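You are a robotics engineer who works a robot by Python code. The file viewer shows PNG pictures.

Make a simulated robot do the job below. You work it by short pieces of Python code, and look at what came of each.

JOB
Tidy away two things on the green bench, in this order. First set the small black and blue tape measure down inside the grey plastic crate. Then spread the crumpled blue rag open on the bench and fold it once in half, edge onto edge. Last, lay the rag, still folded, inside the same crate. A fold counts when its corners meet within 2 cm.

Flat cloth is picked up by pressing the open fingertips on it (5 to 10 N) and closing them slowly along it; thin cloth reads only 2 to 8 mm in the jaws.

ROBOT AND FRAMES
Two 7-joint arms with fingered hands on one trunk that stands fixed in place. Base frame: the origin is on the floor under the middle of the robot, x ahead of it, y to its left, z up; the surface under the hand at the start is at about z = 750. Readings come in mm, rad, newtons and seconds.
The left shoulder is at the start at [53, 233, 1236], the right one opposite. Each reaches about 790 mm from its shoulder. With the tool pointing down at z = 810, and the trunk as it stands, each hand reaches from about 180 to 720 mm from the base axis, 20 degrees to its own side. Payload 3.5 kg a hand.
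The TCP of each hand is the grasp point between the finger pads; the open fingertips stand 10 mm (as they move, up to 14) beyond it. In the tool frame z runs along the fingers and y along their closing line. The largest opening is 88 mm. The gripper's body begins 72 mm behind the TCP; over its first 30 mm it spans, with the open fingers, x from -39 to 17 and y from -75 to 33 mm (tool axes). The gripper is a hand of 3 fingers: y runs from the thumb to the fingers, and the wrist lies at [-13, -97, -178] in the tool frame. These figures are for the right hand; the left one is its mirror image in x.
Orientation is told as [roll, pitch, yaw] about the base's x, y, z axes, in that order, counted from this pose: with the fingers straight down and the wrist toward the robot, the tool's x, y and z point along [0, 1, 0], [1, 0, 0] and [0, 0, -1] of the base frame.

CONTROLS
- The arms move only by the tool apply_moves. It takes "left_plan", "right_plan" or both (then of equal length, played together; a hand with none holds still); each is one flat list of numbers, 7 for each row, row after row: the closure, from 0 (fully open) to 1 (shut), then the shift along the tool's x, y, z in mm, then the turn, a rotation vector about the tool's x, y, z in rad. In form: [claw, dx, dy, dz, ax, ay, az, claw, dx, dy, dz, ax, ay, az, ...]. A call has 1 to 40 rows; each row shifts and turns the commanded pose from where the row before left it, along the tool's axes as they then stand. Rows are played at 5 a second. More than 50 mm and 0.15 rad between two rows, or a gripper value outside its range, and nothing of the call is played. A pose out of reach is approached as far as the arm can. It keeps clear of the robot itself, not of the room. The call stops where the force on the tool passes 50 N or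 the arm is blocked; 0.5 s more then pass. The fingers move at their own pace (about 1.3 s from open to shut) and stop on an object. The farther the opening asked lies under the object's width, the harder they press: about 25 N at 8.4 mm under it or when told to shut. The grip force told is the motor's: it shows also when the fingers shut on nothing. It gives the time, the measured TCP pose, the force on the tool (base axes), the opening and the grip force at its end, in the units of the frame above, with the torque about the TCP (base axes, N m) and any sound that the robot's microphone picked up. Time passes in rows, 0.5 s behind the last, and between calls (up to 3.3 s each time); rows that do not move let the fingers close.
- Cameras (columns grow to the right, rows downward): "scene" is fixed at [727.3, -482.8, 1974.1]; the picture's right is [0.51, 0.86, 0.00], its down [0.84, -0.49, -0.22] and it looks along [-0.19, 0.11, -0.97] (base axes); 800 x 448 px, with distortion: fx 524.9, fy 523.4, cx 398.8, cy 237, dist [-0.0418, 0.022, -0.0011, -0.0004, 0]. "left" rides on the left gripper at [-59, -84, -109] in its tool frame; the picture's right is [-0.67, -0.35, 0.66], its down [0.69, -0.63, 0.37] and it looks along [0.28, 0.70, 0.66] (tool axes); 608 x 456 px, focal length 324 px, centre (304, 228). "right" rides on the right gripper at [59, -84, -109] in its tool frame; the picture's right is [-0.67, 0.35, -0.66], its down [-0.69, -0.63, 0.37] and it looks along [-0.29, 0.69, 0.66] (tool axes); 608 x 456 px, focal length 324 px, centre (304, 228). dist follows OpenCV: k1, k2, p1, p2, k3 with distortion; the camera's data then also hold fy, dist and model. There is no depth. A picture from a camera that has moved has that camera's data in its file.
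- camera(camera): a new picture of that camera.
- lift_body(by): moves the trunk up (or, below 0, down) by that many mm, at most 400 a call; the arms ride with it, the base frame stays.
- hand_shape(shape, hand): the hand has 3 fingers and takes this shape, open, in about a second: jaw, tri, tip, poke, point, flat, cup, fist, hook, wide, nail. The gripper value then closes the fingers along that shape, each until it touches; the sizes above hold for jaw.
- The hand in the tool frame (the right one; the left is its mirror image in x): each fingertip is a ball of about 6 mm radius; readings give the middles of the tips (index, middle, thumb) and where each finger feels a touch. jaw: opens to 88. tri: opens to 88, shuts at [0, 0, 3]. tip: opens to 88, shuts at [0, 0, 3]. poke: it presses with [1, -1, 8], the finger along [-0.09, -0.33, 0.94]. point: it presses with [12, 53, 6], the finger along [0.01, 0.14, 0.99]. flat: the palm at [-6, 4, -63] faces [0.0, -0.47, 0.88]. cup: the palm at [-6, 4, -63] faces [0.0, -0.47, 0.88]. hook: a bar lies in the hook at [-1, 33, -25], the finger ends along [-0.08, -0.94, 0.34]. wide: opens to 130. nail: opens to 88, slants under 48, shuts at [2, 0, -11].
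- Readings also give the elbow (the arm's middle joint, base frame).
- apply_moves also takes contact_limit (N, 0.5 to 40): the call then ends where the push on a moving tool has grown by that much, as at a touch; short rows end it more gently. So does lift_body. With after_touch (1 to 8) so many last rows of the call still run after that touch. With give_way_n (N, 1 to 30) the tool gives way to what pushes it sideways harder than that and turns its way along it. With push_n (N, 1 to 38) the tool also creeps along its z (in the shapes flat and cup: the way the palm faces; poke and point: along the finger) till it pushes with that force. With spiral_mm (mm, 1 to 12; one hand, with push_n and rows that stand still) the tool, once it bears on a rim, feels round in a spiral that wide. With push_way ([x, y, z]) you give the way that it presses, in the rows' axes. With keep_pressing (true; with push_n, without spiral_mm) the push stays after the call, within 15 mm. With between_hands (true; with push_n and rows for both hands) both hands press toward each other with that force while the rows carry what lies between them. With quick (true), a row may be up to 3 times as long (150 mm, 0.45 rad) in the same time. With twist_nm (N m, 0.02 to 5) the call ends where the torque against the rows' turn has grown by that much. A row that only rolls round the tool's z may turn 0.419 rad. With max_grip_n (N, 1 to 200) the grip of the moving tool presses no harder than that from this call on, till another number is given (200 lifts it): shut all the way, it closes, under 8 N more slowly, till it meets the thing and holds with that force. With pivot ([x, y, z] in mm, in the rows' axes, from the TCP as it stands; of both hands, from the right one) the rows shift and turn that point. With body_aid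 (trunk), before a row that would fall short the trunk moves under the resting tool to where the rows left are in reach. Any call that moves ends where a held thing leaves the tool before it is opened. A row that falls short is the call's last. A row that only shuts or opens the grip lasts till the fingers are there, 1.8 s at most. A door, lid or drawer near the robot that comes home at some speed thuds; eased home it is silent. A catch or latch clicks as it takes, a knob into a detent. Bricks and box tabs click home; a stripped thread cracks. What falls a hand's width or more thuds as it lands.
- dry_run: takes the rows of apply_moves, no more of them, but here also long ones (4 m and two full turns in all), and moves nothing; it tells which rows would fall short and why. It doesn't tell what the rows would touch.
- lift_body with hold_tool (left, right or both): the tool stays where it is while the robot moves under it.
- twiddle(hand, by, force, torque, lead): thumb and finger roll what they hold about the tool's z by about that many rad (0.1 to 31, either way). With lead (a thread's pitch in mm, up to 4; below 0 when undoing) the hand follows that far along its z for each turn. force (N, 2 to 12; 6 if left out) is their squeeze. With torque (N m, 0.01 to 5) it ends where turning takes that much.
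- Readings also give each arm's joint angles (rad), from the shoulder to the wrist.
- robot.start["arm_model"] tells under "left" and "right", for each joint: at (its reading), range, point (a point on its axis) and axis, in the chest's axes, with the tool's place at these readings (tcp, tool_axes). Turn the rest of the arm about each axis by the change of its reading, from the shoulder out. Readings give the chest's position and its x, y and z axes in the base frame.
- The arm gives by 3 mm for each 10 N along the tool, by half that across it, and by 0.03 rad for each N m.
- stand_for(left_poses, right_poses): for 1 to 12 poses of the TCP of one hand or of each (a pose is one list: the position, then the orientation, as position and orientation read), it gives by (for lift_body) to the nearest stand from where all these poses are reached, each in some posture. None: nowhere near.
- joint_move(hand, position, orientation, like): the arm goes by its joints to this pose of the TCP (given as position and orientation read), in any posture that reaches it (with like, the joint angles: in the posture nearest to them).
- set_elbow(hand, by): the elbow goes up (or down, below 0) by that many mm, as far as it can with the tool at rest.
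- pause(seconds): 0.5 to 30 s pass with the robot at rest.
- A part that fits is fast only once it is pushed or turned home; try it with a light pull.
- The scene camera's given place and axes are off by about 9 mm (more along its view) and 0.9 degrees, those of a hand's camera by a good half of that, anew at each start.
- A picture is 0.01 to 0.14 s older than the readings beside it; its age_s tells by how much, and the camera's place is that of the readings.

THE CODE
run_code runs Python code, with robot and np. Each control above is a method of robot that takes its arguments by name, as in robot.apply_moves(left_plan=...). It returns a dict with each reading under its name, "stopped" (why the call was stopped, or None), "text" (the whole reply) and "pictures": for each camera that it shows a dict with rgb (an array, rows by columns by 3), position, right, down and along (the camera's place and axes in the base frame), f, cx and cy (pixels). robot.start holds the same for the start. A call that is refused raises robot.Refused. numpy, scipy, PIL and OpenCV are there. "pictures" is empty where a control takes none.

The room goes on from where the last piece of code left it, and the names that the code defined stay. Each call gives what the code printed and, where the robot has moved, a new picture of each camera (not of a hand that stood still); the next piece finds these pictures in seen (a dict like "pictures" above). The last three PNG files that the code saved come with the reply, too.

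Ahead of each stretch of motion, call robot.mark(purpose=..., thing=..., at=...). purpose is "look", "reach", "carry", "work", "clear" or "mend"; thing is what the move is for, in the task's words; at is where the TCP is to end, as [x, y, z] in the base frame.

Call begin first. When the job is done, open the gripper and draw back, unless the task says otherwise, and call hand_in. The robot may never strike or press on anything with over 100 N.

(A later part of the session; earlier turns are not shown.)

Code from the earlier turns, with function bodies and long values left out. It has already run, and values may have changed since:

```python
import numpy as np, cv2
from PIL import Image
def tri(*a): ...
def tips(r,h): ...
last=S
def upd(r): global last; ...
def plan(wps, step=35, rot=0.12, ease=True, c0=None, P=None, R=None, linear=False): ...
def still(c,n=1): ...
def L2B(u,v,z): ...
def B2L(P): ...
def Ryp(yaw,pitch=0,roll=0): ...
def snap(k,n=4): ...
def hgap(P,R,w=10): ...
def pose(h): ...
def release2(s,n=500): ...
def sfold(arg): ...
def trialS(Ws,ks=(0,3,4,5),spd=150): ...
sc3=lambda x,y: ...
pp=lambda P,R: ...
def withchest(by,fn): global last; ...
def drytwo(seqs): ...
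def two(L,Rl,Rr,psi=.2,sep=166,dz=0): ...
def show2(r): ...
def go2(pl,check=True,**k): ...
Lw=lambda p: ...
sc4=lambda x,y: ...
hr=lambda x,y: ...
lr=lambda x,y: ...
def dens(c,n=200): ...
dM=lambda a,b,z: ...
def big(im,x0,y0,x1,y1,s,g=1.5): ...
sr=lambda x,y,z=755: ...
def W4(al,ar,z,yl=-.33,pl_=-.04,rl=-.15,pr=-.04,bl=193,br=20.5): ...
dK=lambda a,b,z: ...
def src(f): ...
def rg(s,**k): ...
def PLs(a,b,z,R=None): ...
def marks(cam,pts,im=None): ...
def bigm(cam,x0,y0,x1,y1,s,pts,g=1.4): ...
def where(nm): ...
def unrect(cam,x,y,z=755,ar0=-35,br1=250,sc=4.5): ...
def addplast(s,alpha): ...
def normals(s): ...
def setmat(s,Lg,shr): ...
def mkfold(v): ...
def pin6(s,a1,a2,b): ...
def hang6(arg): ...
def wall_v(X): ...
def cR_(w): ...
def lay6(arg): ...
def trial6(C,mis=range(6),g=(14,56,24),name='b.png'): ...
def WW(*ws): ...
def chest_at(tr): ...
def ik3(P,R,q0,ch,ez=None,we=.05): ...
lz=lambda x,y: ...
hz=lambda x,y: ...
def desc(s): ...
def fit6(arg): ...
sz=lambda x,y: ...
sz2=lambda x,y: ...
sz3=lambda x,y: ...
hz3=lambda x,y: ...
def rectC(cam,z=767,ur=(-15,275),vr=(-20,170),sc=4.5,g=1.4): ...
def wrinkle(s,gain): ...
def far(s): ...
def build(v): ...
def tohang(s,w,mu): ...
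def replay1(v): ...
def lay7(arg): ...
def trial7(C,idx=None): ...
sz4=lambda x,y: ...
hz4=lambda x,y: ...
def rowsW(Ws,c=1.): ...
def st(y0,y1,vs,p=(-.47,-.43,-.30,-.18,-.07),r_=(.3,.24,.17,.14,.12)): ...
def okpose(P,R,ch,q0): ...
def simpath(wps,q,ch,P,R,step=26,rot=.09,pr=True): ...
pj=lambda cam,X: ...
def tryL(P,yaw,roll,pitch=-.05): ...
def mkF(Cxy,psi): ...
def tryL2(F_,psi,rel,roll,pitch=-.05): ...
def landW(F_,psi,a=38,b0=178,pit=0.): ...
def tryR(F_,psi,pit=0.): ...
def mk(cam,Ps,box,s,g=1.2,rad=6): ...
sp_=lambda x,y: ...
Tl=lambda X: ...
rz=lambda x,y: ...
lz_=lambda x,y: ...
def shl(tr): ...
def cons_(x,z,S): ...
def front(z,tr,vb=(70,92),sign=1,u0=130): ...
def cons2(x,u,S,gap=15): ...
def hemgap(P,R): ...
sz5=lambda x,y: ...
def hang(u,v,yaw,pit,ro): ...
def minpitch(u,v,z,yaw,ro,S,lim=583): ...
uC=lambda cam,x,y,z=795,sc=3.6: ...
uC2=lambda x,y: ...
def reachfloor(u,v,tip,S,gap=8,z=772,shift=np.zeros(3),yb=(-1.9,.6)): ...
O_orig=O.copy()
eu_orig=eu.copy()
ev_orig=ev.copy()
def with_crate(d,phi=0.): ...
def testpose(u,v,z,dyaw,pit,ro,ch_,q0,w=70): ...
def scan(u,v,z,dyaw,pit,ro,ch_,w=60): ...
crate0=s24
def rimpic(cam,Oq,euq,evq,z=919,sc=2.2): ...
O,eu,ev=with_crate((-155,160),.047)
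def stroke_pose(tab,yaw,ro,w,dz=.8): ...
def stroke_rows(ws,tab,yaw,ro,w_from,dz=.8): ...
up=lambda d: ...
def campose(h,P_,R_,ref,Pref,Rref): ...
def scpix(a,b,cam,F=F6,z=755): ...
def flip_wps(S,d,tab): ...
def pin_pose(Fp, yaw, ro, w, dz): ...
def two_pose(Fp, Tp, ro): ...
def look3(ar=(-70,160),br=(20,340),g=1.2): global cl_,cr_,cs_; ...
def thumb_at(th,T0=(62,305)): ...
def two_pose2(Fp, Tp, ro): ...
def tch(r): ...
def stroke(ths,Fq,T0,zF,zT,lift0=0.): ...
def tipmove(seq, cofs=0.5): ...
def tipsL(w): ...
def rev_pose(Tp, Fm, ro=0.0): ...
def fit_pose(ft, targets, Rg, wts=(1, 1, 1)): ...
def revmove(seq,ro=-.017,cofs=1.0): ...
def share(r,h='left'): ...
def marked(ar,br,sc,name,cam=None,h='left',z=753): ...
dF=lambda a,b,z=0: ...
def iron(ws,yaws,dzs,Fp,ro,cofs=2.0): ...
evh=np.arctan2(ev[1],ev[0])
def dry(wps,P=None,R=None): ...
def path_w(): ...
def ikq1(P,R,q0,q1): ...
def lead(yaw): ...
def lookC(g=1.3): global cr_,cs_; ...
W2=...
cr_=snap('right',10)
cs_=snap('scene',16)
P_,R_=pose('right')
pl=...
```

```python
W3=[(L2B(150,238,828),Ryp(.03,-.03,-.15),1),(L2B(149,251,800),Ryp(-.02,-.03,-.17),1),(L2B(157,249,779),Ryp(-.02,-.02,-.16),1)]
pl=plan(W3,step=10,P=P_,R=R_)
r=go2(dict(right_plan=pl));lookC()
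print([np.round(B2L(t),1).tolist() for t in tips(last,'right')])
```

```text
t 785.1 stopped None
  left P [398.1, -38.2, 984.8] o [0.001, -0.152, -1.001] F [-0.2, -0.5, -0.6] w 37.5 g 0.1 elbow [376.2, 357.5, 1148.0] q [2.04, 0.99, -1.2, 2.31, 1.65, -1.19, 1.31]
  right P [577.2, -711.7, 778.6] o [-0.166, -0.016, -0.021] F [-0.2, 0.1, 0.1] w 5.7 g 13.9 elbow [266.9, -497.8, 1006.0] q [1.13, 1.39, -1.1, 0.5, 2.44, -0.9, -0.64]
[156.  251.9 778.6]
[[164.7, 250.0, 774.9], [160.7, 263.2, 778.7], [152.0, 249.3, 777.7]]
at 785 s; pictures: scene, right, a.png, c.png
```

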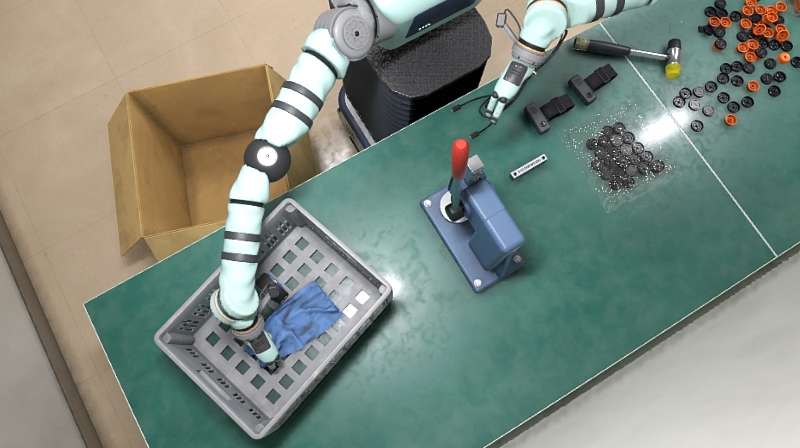

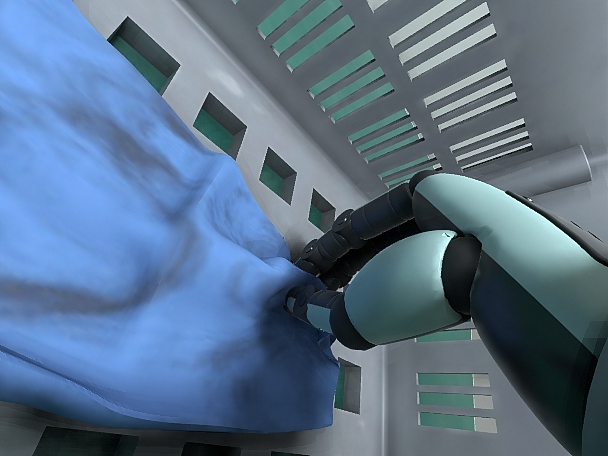

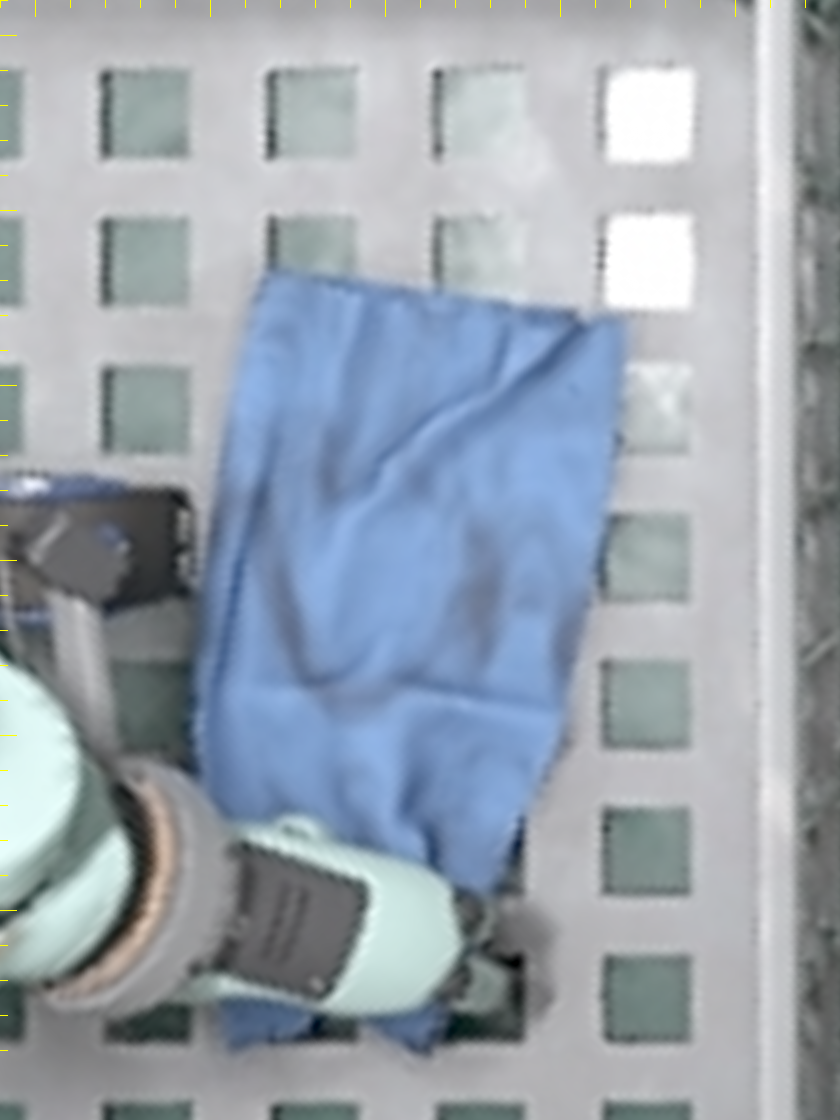

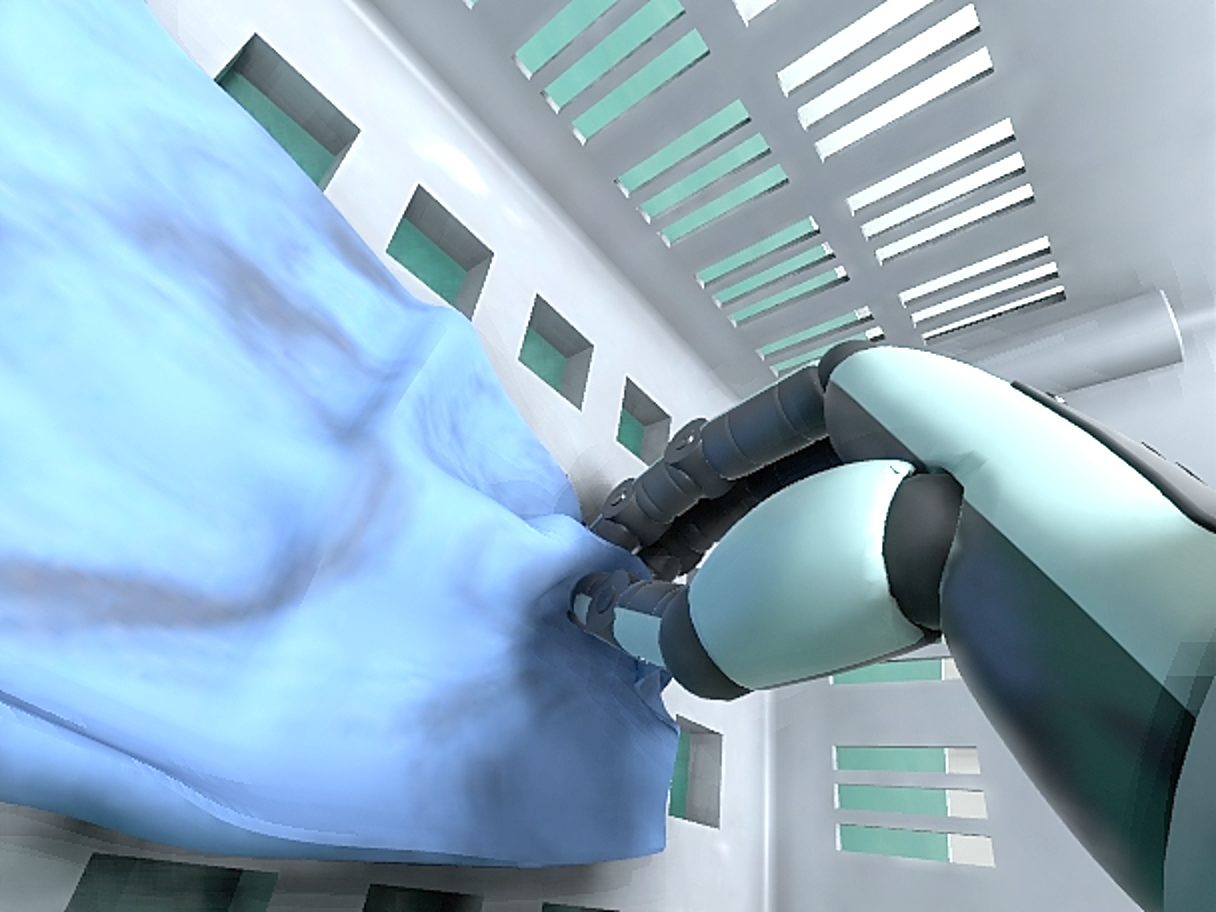

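```python
robot.mark(purpose='clear',thing='folded blue rag',at=[float(x) for x in L2B(150,245,790)])
rows=[]
for w_ in (8,12,16,20): rows+=[1-w_/130,0,-1.,0,0,0,0]
rows+=still(1-20/130,1)
r=robot.apply_moves(right_plan=rows);upd(r);show2(r);lookC(1.2)
print([np.round(B2L(t),1).tolist() for t in tips(last,'right')])
```

```text
t 786.5 stopped None
  left P [398.1, -38.2, 984.8] o [0.001, -0.152, -1.001] F [0.4, 0.0, 0.3] w 37.5 g 0.0 elbow [376.2, 357.5, 1148.0] q [2.04, 0.99, -1.2, 2.31, 1.65, -1.19, 1.31]
  right P [572.7, -709.3, 780.2] o [-0.166, -0.016, -0.021] F [0.3, 0.1, 0.3] w 20.0 g 0.1 elbow [258.7, -502.7, 1012.1] q [1.1, 1.43, -1.1, 0.58, 2.43, -0.86, -0.61]
[152.5 248.2 780.2]
[[169.6, 248.4, 776.8], [164.3, 262.5, 778.8], [137.5, 243.4, 777.8]]
at 787 s; pictures: scene, right, a.png, c.png
```

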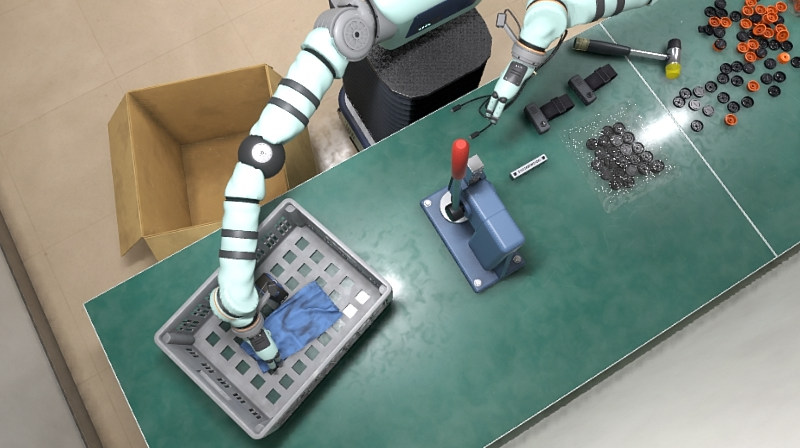

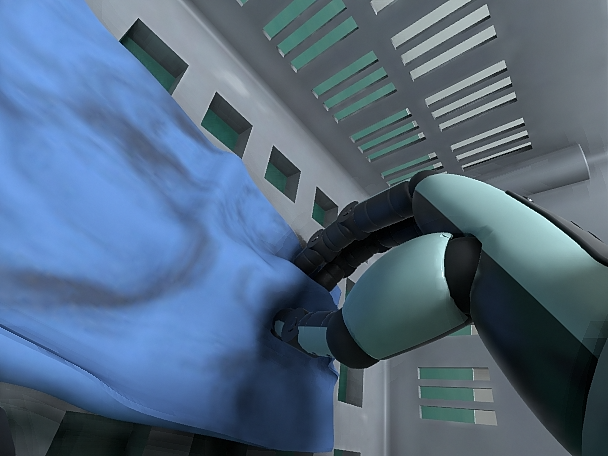

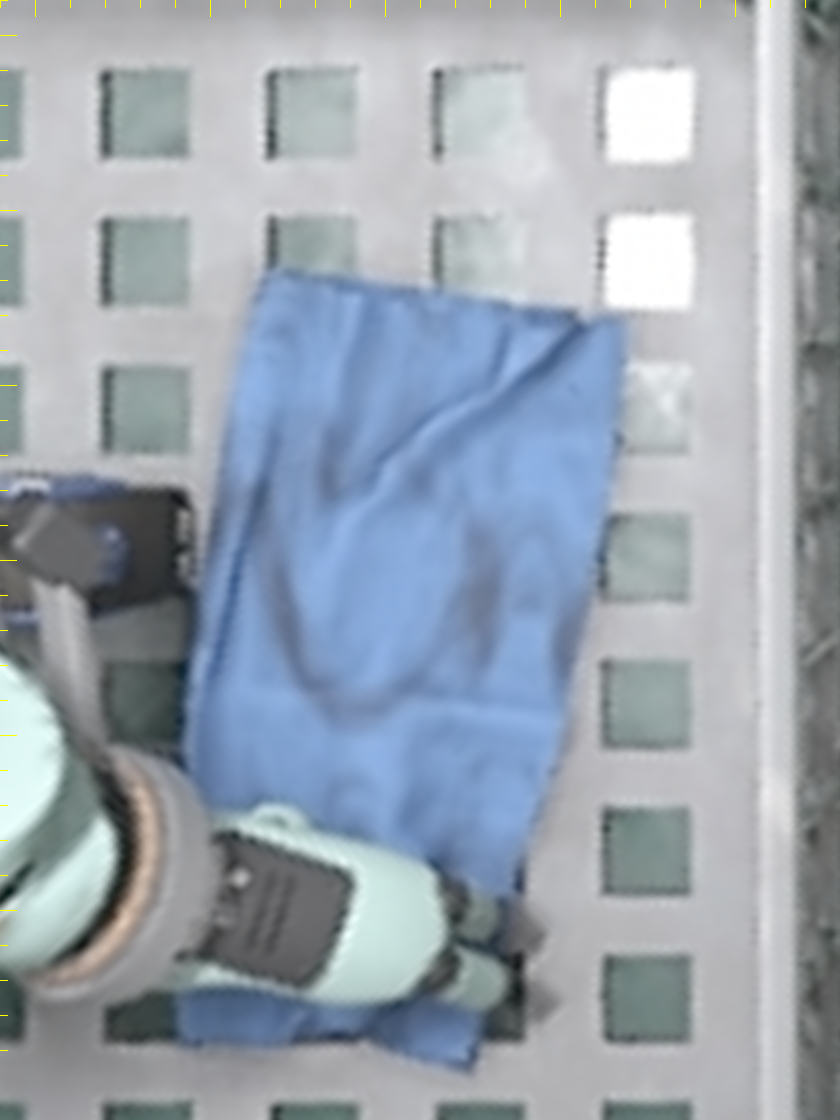

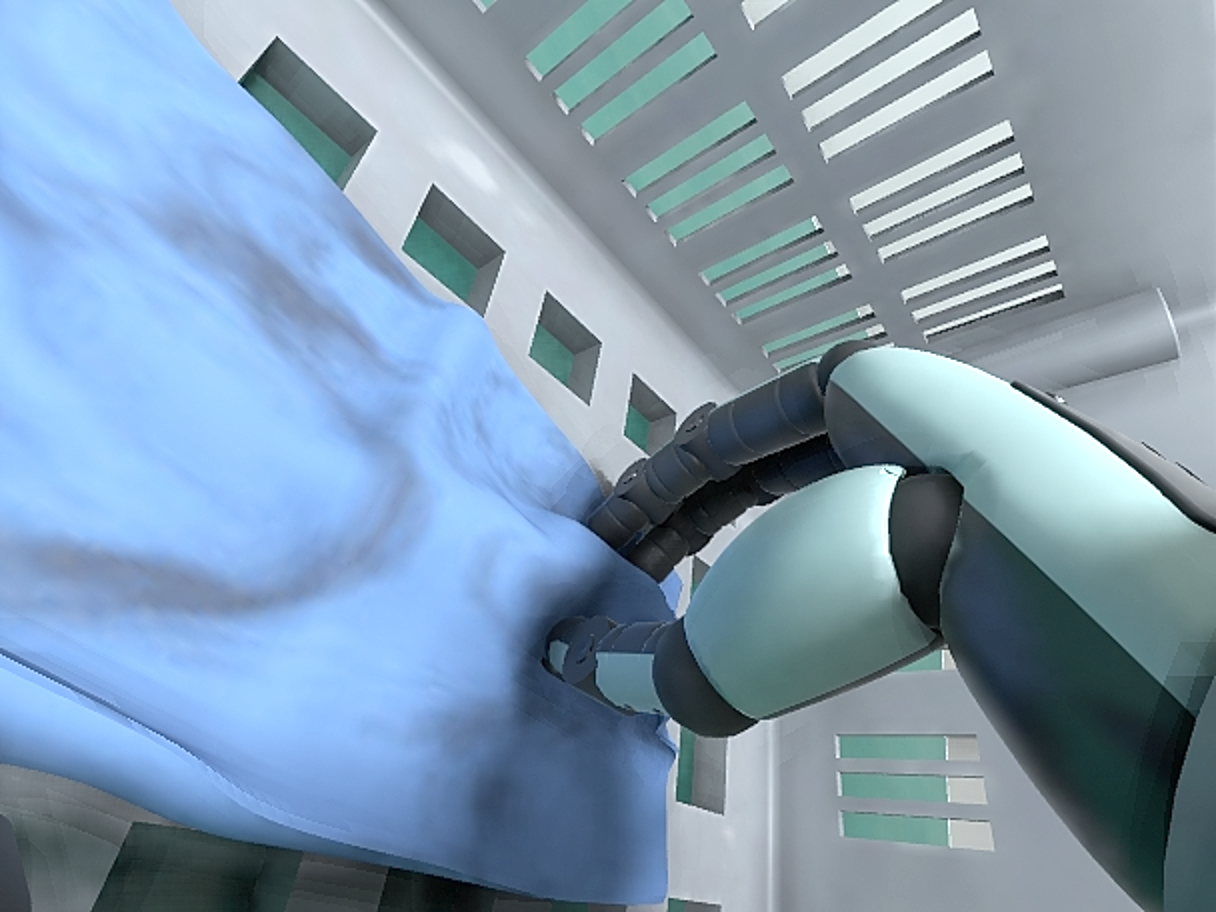

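```python
robot.mark(purpose='clear',thing='folded blue rag',at=[float(x) for x in L2B(160,235,860)])
P_,R_=pose('right')
c1=1-34/130
pl=plan([(P_+[0,0,8],R_,1-27/130),(P_+[0,0,30],Ryp(-.05,-.02,-.14),c1),(L2B(160,245,860),Ryp(-.2,-.02,-.1),c1)],step=14,c0=1-20/130,P=P_,R=R_)
r=go2(dict(right_plan=pl));lookC(1.2)
```

```text
t 788.4 stopped None
  left P [398.1, -38.2, 984.8] o [0.001, -0.152, -1.001] F [0.3, 0.2, 0.0] w 37.5 g 0.1 elbow [376.2, 357.5, 1148.0] q [2.04, 0.99, -1.2, 2.31, 1.65, -1.19, 1.31]
  right P [578.3, -704.5, 861.0] o [-0.096, -0.024, -0.205] F [0.3, 0.6, -1.2] w 33.7 g 0.1 elbow [242.8, -509.4, 1059.5] q [1.27, 1.56, -1.18, 0.72, 2.26, -0.96, -0.18]
[159.3 245.4 861. ]
at 788 s; pictures: scene, right, a.png, c.png
```

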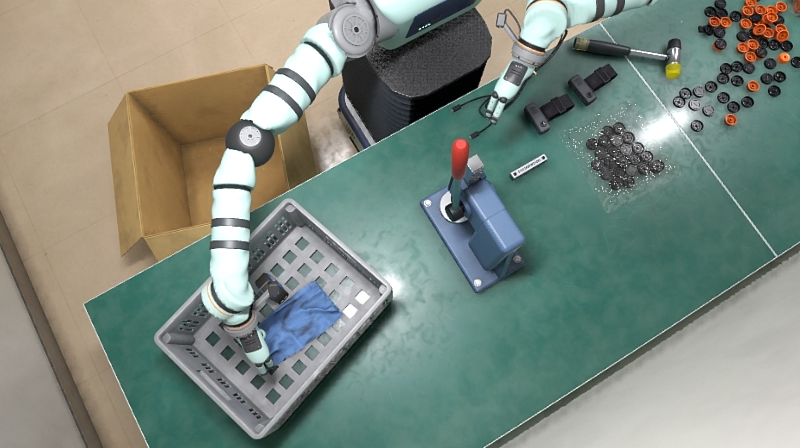

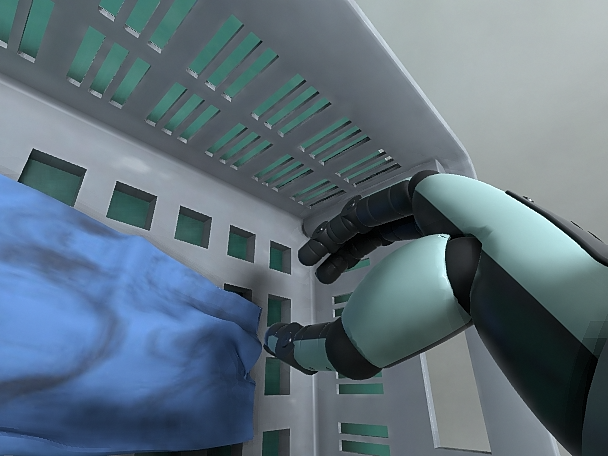

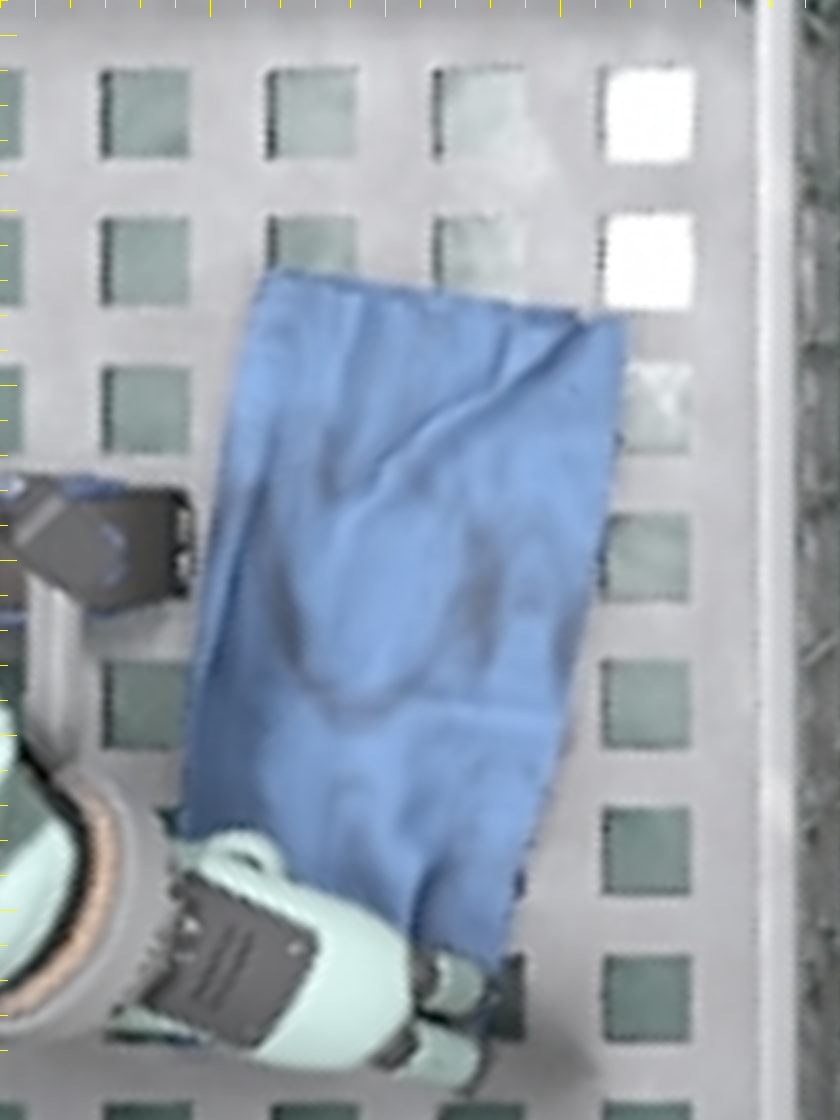

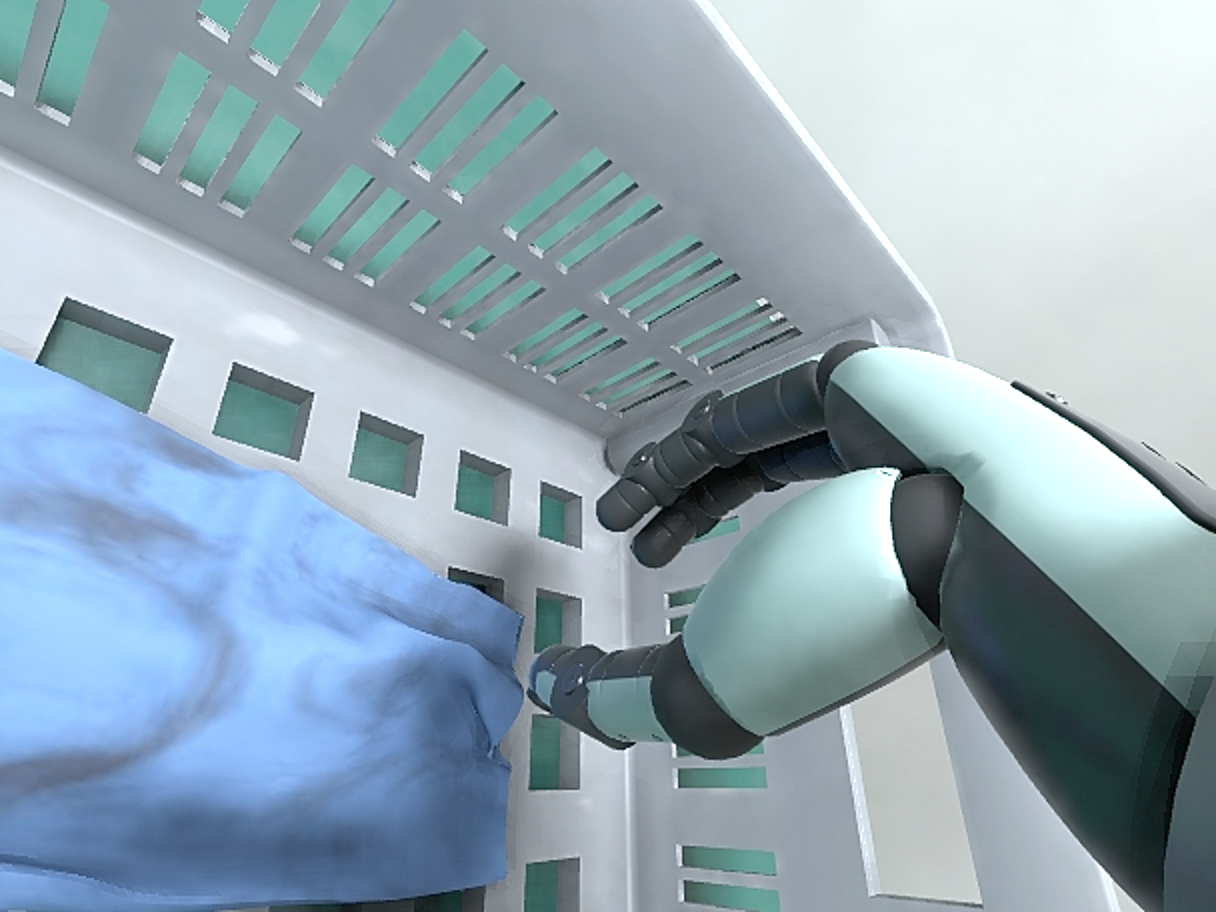

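```python
cr_a=snap('right',8)
Image.fromarray(big(cr_a['rgb'],170,260,320,456,6,1.5)).save('c.png')
camT=np.array([59,-84,-109.]);al=np.array([-.29,.69,.66]);ri=np.array([-.67,.35,-.66]);dn=np.array([-.69,-.63,.37])
X=L2B(215,81,773);res=[]
for yaw in np.arange(-1.6,-.7,.1):
  for pit in (-.2,-.1,0,.1,.2):
    for rol in (-.3,-.15,0,.15,.3):
      R_=Ryp(yaw,pit,rol)
      for cu in (205,220,232):
        for cv in (10,20,30):
          for cz in (900,915,930,945,960):
            C=L2B(cu,cv,cz);P=C-R_@camT
            if P[2]<812: continue
            d=R_.T@(X-C);z=d@al;px=304+324*(d@ri)/z;py=228+324*(d@dn)/z
            if not(25<px<240 and 25<py<430): continue
            g=hgap(P,R_,34)[0]
            if g<14: continue
            res.append((round(np.degrees(np.arctan2(81-cv,cz-773)),1),g,round(yaw,2),pit,rol,cu,cv,cz,np.round(B2L(P)).tolist(),round(px),round(py)))
res.sort(reverse=True)
for x in res[:15]: print(x)
```

```text
(np.float64(22.4), 17, np.float64(-1.2), 0.2, 0.15, 220, 10, 945, [181.0, 71.0, 814.0], 228, 251)
(np.float64(22.4), 17, np.float64(-1.2), 0.2, 0.15, 205, 10, 945, [166.0, 71.0, 814.0], 207, 233)
(np.float64(22.4), 16, np.float64(-0.8), 0.2, 0, 232, 10, 945, [206.0, 90.0, 821.0], 229, 290)
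(np.float64(22.4), 16, np.float64(-0.8), 0.2, 0, 220, 10, 945, [194.0, 90.0, 821.0], 220, 270)
(np.float64(22.4), 16, np.float64(-0.8), 0.2, 0, 205, 10, 945, [179.0, 90.0, 821.0], 209, 244)
(np.float64(22.4), 16, np.float64(-0.8), 0.1, 0.15, 220, 10, 945, [214.0, 93.0, 821.0], 237, 321)
(np.float64(22.4), 16, np.float64(-0.8), 0.1, 0.15, 205, 10, 945, [199.0, 93.0, 821.0], 223, 296)
(np.float64(22.4), 16, np.float64(-0.9), 0.2, 0.15, 205, 10, 945, [186.0, 80.0, 814.0], 236, 259)
(np.float64(22.4), 16, np.float64(-0.9), 0.2, 0, 232, 10, 945, [198.0, 87.0, 821.0], 226, 277)
(np.float64(22.4), 16, np.float64(-0.9), 0.2, 0, 220, 10, 945, [186.0, 87.0, 821.0], 215, 258)
(np.float64(22.4), 16, np.float64(-0.9), 0.2, 0, 205, 10, 945, [171.0, 87.0, 821.0], 202, 233)
(np.float64(22.4), 16, np.float64(-0.9), 0.1, 0.15, 220, 10, 945, [206.0, 92.0, 821.0], 231, 309)
(np.float64(22.4), 16, np.float64(-0.9), 0.1, 0.15, 205, 10, 945, [191.0, 92.0, 821.0], 215, 286)
(np.float64(22.4), 16, np.float64(-1.0), 0.2, 0.15, 205, 10, 945, [179.0, 78.0, 814.0], 228, 250)
(np.float64(22.4), 16, np.float64(-1.0), 0.2, 0, 232, 10, 945, [190.0, 84.0, 821.0], 222, 264)
at 788 s; pictures: c.png
```

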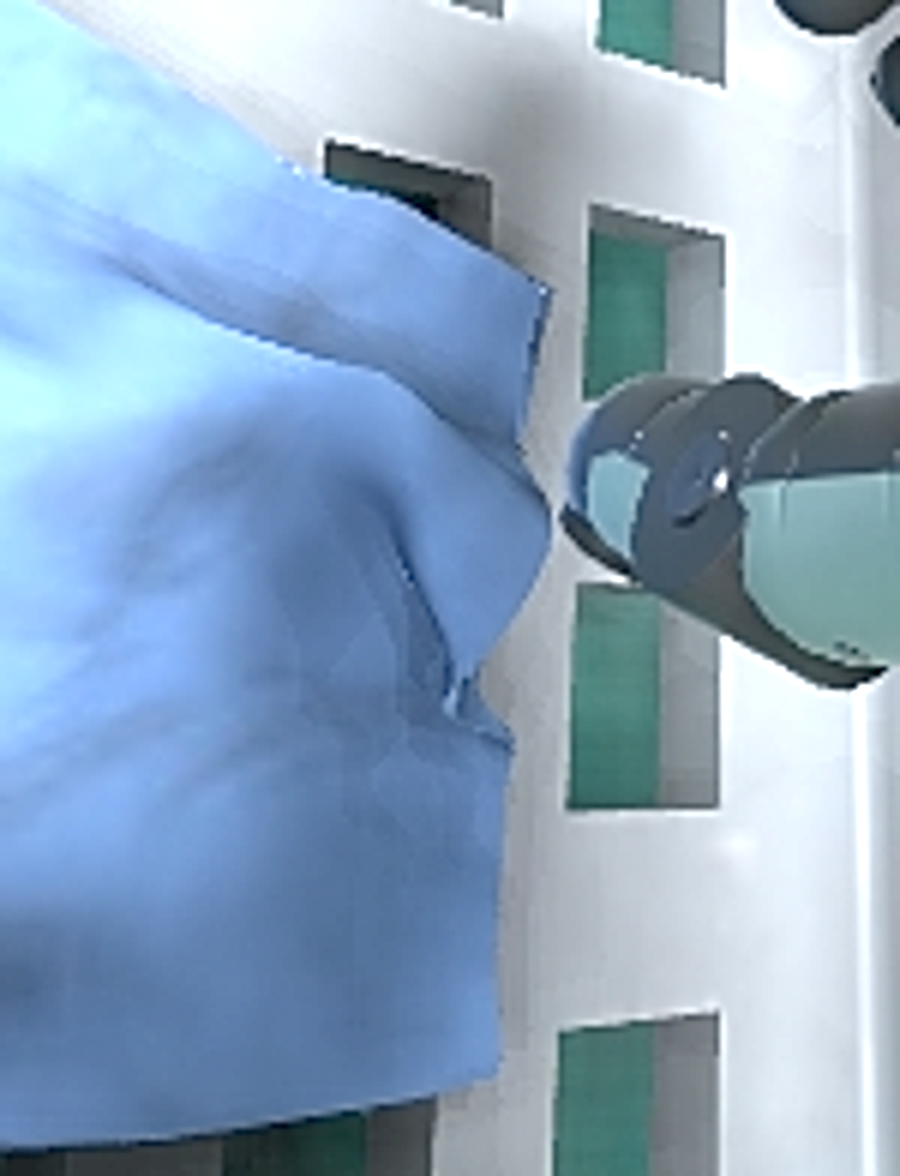

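```python
robot.mark(purpose='reach',thing='grey plastic crate',at=[float(x) for x in L2B(48,-22,911)])
P_,R_=pose('right');c56=1-56/130
W=[(L2B(165,170,900),Ryp(-.65,-.02,-.03),1-40/130),(L2B(163,36,932),Ryp(evh,-.02,0),1-48/130)]
pl=plan(W,step=30,rot=.12,c0=c1,P=P_,R=R_)
print(min(hgap(P,R,48)[0] for P,R in plan.poses),len(pl)//7)
assert min(hgap(P,R,48)[0] for P,R in plan.poses)>15
r=go2(dict(right_plan=pl))
cs_=snap('scene',12);cr_=snap('right',12)
Image.fromarray(rectC(cs_,769,(40,280),(-10,330),3.5,1.0)).save('a.png')
Image.fromarray(rectC(cr_,769,(160,250),(55,125),12,1.15)).save('b.png')
Image.fromarray(big(cr_['rgb'],0,0,608,456,2,1.2)).save('c.png')
```

```text
15 10
Traceback (most recent call last):
  File "code516", line 6, in <module>
    assert min(hgap(P,R,48)[0] for P,R in plan.poses)>15
           ^^^^^^^^^^^^^^^^^^^^^^^^^^^^^^^^^^^^^^^^^^^^^
AssertionError
at 788 s; pictures: none, as the robot has not moved
```

```python
W=[(L2B(165,170,905),Ryp(-.65,-.02,-.03),1-40/130),(L2B(163,36,942),Ryp(evh,-.02,0),1-48/130)]
pl=plan(W,step=30,rot=.12,c0=c1,P=P_,R=R_)
gm=min(hgap(P,R,48)[0] for P,R in plan.poses);print(gm,len(pl)//7)
assert gm>17
r=go2(dict(right_plan=pl))
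cs_=snap('scene',12);cr_=snap('right',12)
Image.fromarray(rectC(cs_,769,(40,280),(-10,330),3.5,1.0)).save('a.png')
Image.fromarray(rectC(cr_,769,(160,250),(55,125),12,1.15)).save('b.png')
Image.fromarray(big(cr_['rgb'],0,0,608,456,2,1.2)).save('c.png')
```

```text
21 10
t 790.8 stopped None
  left P [398.0, -38.3, 985.0] o [0.001, -0.152, -1.001] F [-0.1, 0.4, -0.2] w 37.5 g 0.0 elbow [377.2, 354.4, 1149.5] q [2.05, 0.99, -1.2, 2.31, 1.66, -1.2, 1.32]
  right P [516.4, -502.2, 942.7] o [0.002, -0.024, -1.254] F [-0.2, 0.3, -0.3] w 46.1 g 0.1 elbow [200.2, -513.3, 1126.9] q [1.76, 1.78, -1.4, 1.86, 1.84, -1.99, 2.37]
at 791 s; pictures: scene, right, a.png, b.png, c.png
```

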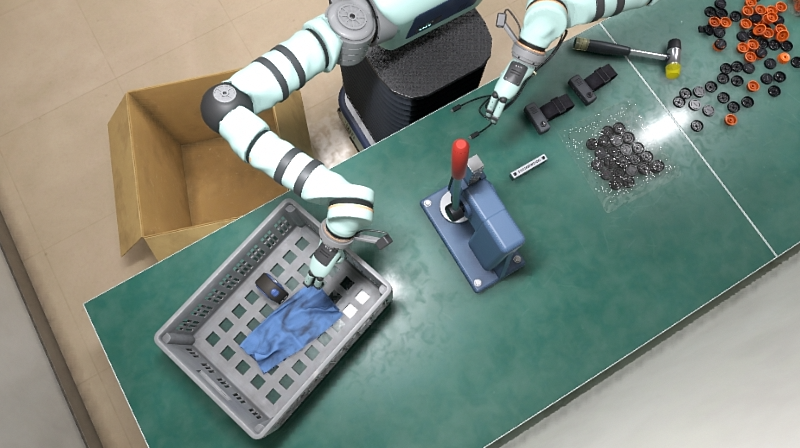

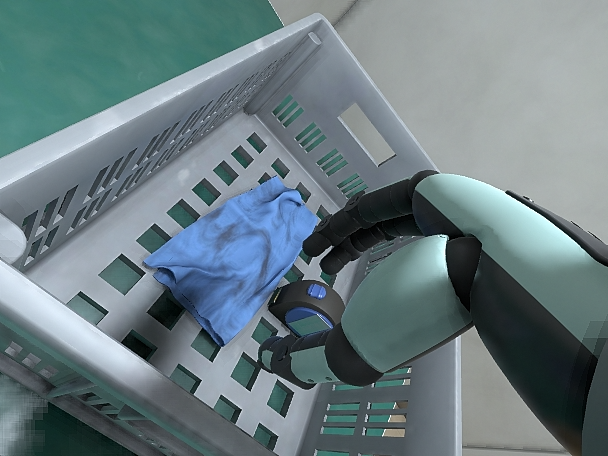

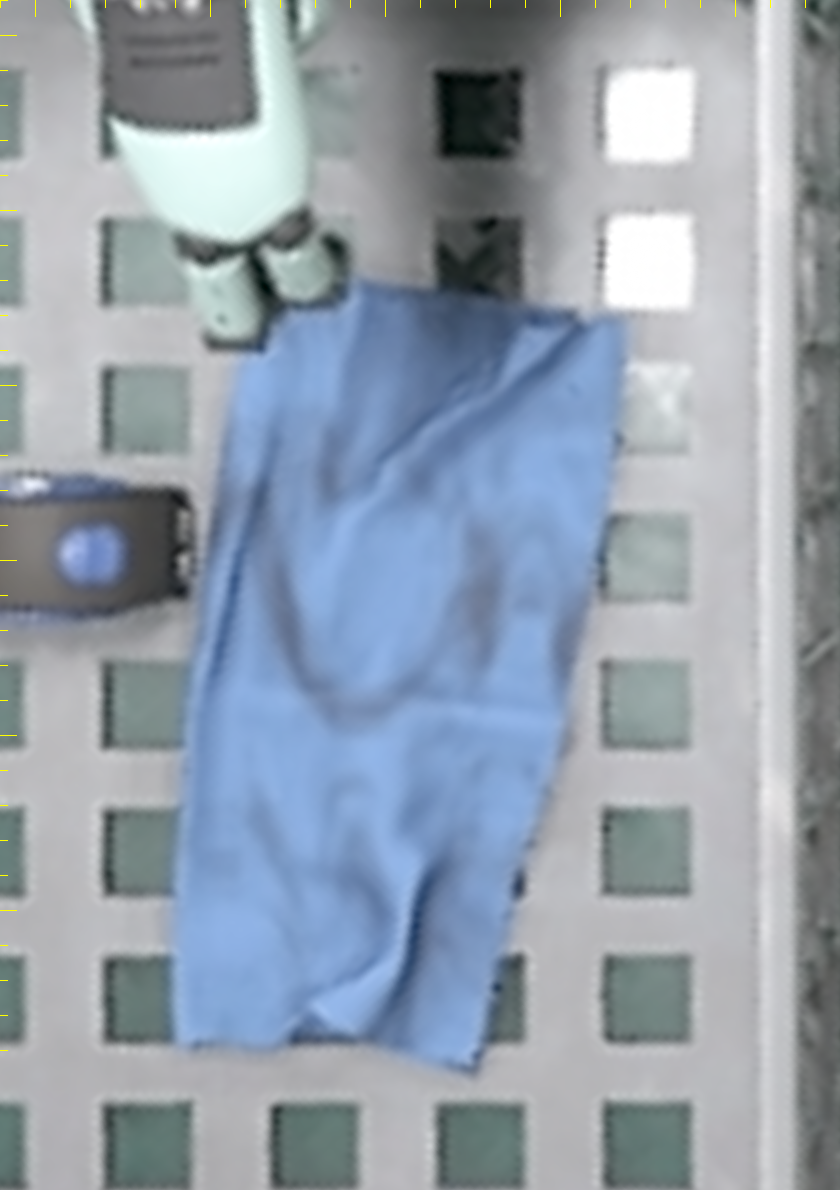

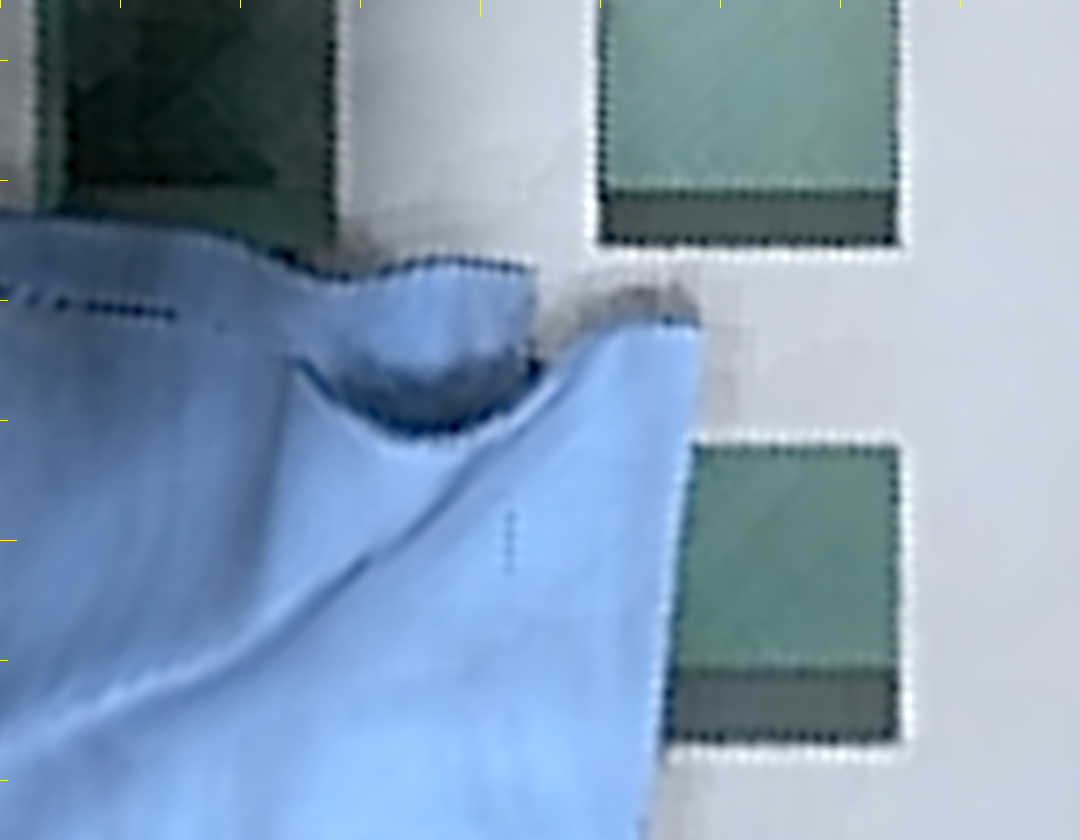

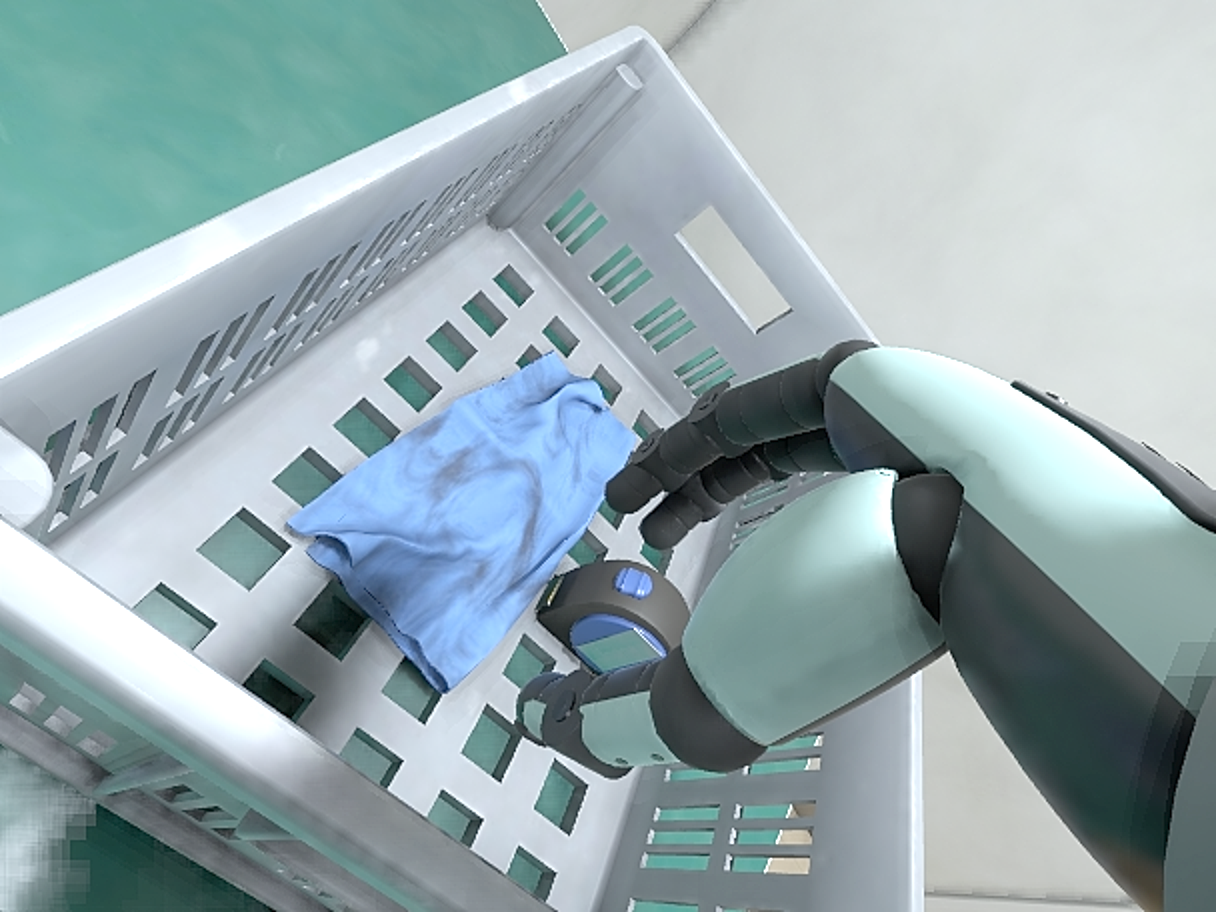

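```python
P_,R_=pose('right');Rg=Ryp(evh,-.04,0);Pg=L2B(48,-22,911)
Pg0=O_orig+48*eu_orig-22*ev_orig+[0,0,911];Rg0=Ryp(-1.302,-.04,0)
print(Pg,Pg0,O,O_orig)
W=[(L2B(100,-8,952),Rg,c56),(L2B(50,-22,945),Rg,c56),(Pg,Rg,c56)]
print(dry(W+[((Pg+Pg0)/2,Rg,1),(Pg0,Rg0,1),(Pg0+[0,0,50],Rg0,c56)]))
a=rimpic(cs_,O,eu,ev);b=rimpic(crate0,O_orig,eu_orig,ev_orig)
Image.fromarray(np.hstack([a,b]).clip(0,255).astype('u1')).save('a.png')
pl=plan(W,step=25,c0=1-48/130,P=P_,R=R_);print(robot.dry_run(right_plan=pl)['text'])
for P,R in plan.poses: print(np.round(B2L(P)),end=' ')
```

```text
[ 389.44 -484.89  911.  ] [ 544.43 -645.04  911.  ] [ 350.64 -520.71    0.  ] [ 504. -679.    0.]
every row is in reach
right fingertips at the last pose, as now bent (base frame): [[558.0, -674.0, 957.0], [544.0, -677.0, 957.0], [537.0, -617.0, 956.0]]
every row is in reach
right fingertips at the last pose, as now bent (base frame): [[403.0, -513.0, 908.0], [390.0, -518.0, 908.0], [380.0, -458.0, 906.0]]
[154.  26. 946.] [136.  11. 950.] [116.  -1. 952.] [ 95. -10. 952.] [ 67. -18. 950.] [ 50. -22. 945.] [ 48. -22. 926.] [ 48. -22. 911.]
at 791 s; pictures: scene, a.png
```

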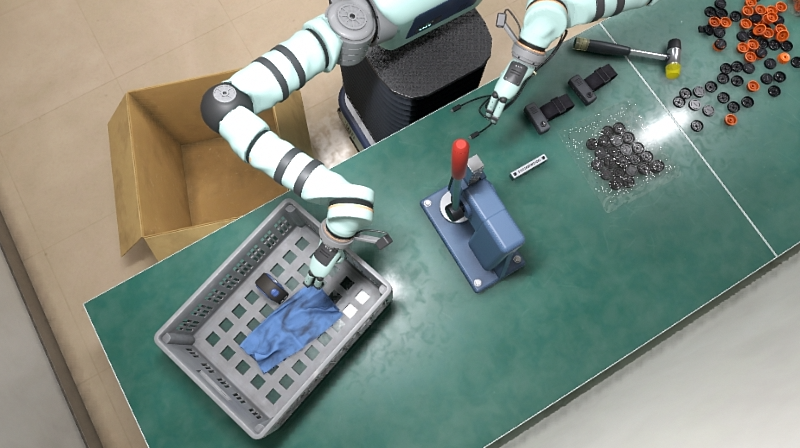

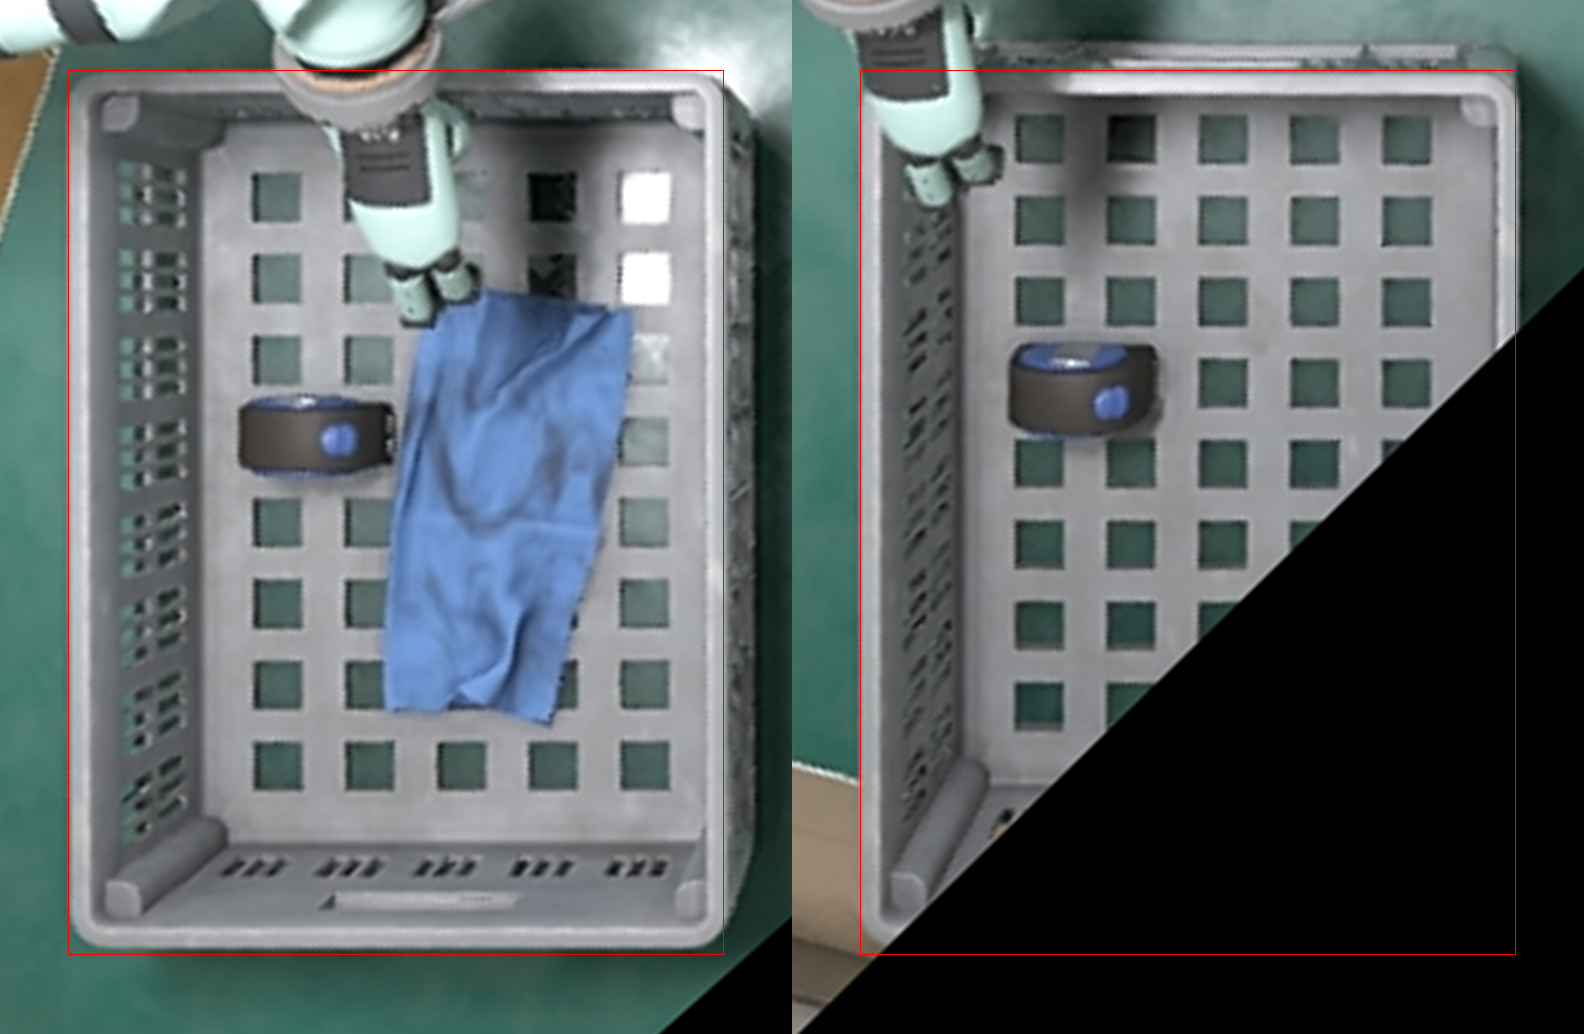

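```python
r=go2(dict(right_plan=pl))
assert r['stopped'] is None and np.linalg.norm(r['right_ft_force'])<4
r=robot.apply_moves(right_plan=still(1.,1),max_grip_n=20);upd(r);show2(r)
print([np.round(B2L(t),1).tolist() for t in tips(last,'right')]);tch(r)
```

```text
t 793.6 stopped None
  left P [398.1, -38.1, 984.8] o [0.001, -0.152, -1.001] F [0.1, 0.1, 0.7] w 37.5 g 0.1 elbow [375.6, 360.1, 1145.4] q [2.05, 0.99, -1.2, 2.31, 1.66, -1.19, 1.31]
  right P [390.9, -486.4, 910.8] o [-0.006, -0.03, -1.251] F [0.9, 0.1, 0.3] w 54.6 g 0.0 elbow [88.9, -517.3, 1135.7] q [1.69, 2.15, -1.43, 2.36, 1.79, -1.9, 2.49]
t 796.5 stopped None
  left P [398.0, -37.9, 985.0] o [0.001, -0.152, -1.001] F [-1.3, -0.2, 0.8] w 37.5 g 0.0 elbow [375.6, 360.1, 1145.4] q [2.05, 0.99, -1.2, 2.31, 1.66, -1.19, 1.31]
  right P [391.1, -486.5, 910.7] o [-0.006, -0.032, -1.251] F [0.0, 0.0, 0.1] w 1.5 g 19.9 elbow [89.0, -518.1, 1135.9] q [1.69, 2.15, -1.43, 2.36, 1.79, -1.9, 2.49]
[[54.1, -15.1, 906.7], [39.9, -14.3, 907.6], [49.1, -31.7, 908.4]]
['right_touch: [[5.3, 2.5, 3.2], [-9.7, 1.3, 2.6], [0.0, -8.2, 1.9]]']
at 796 s; pictures: scene, right
```

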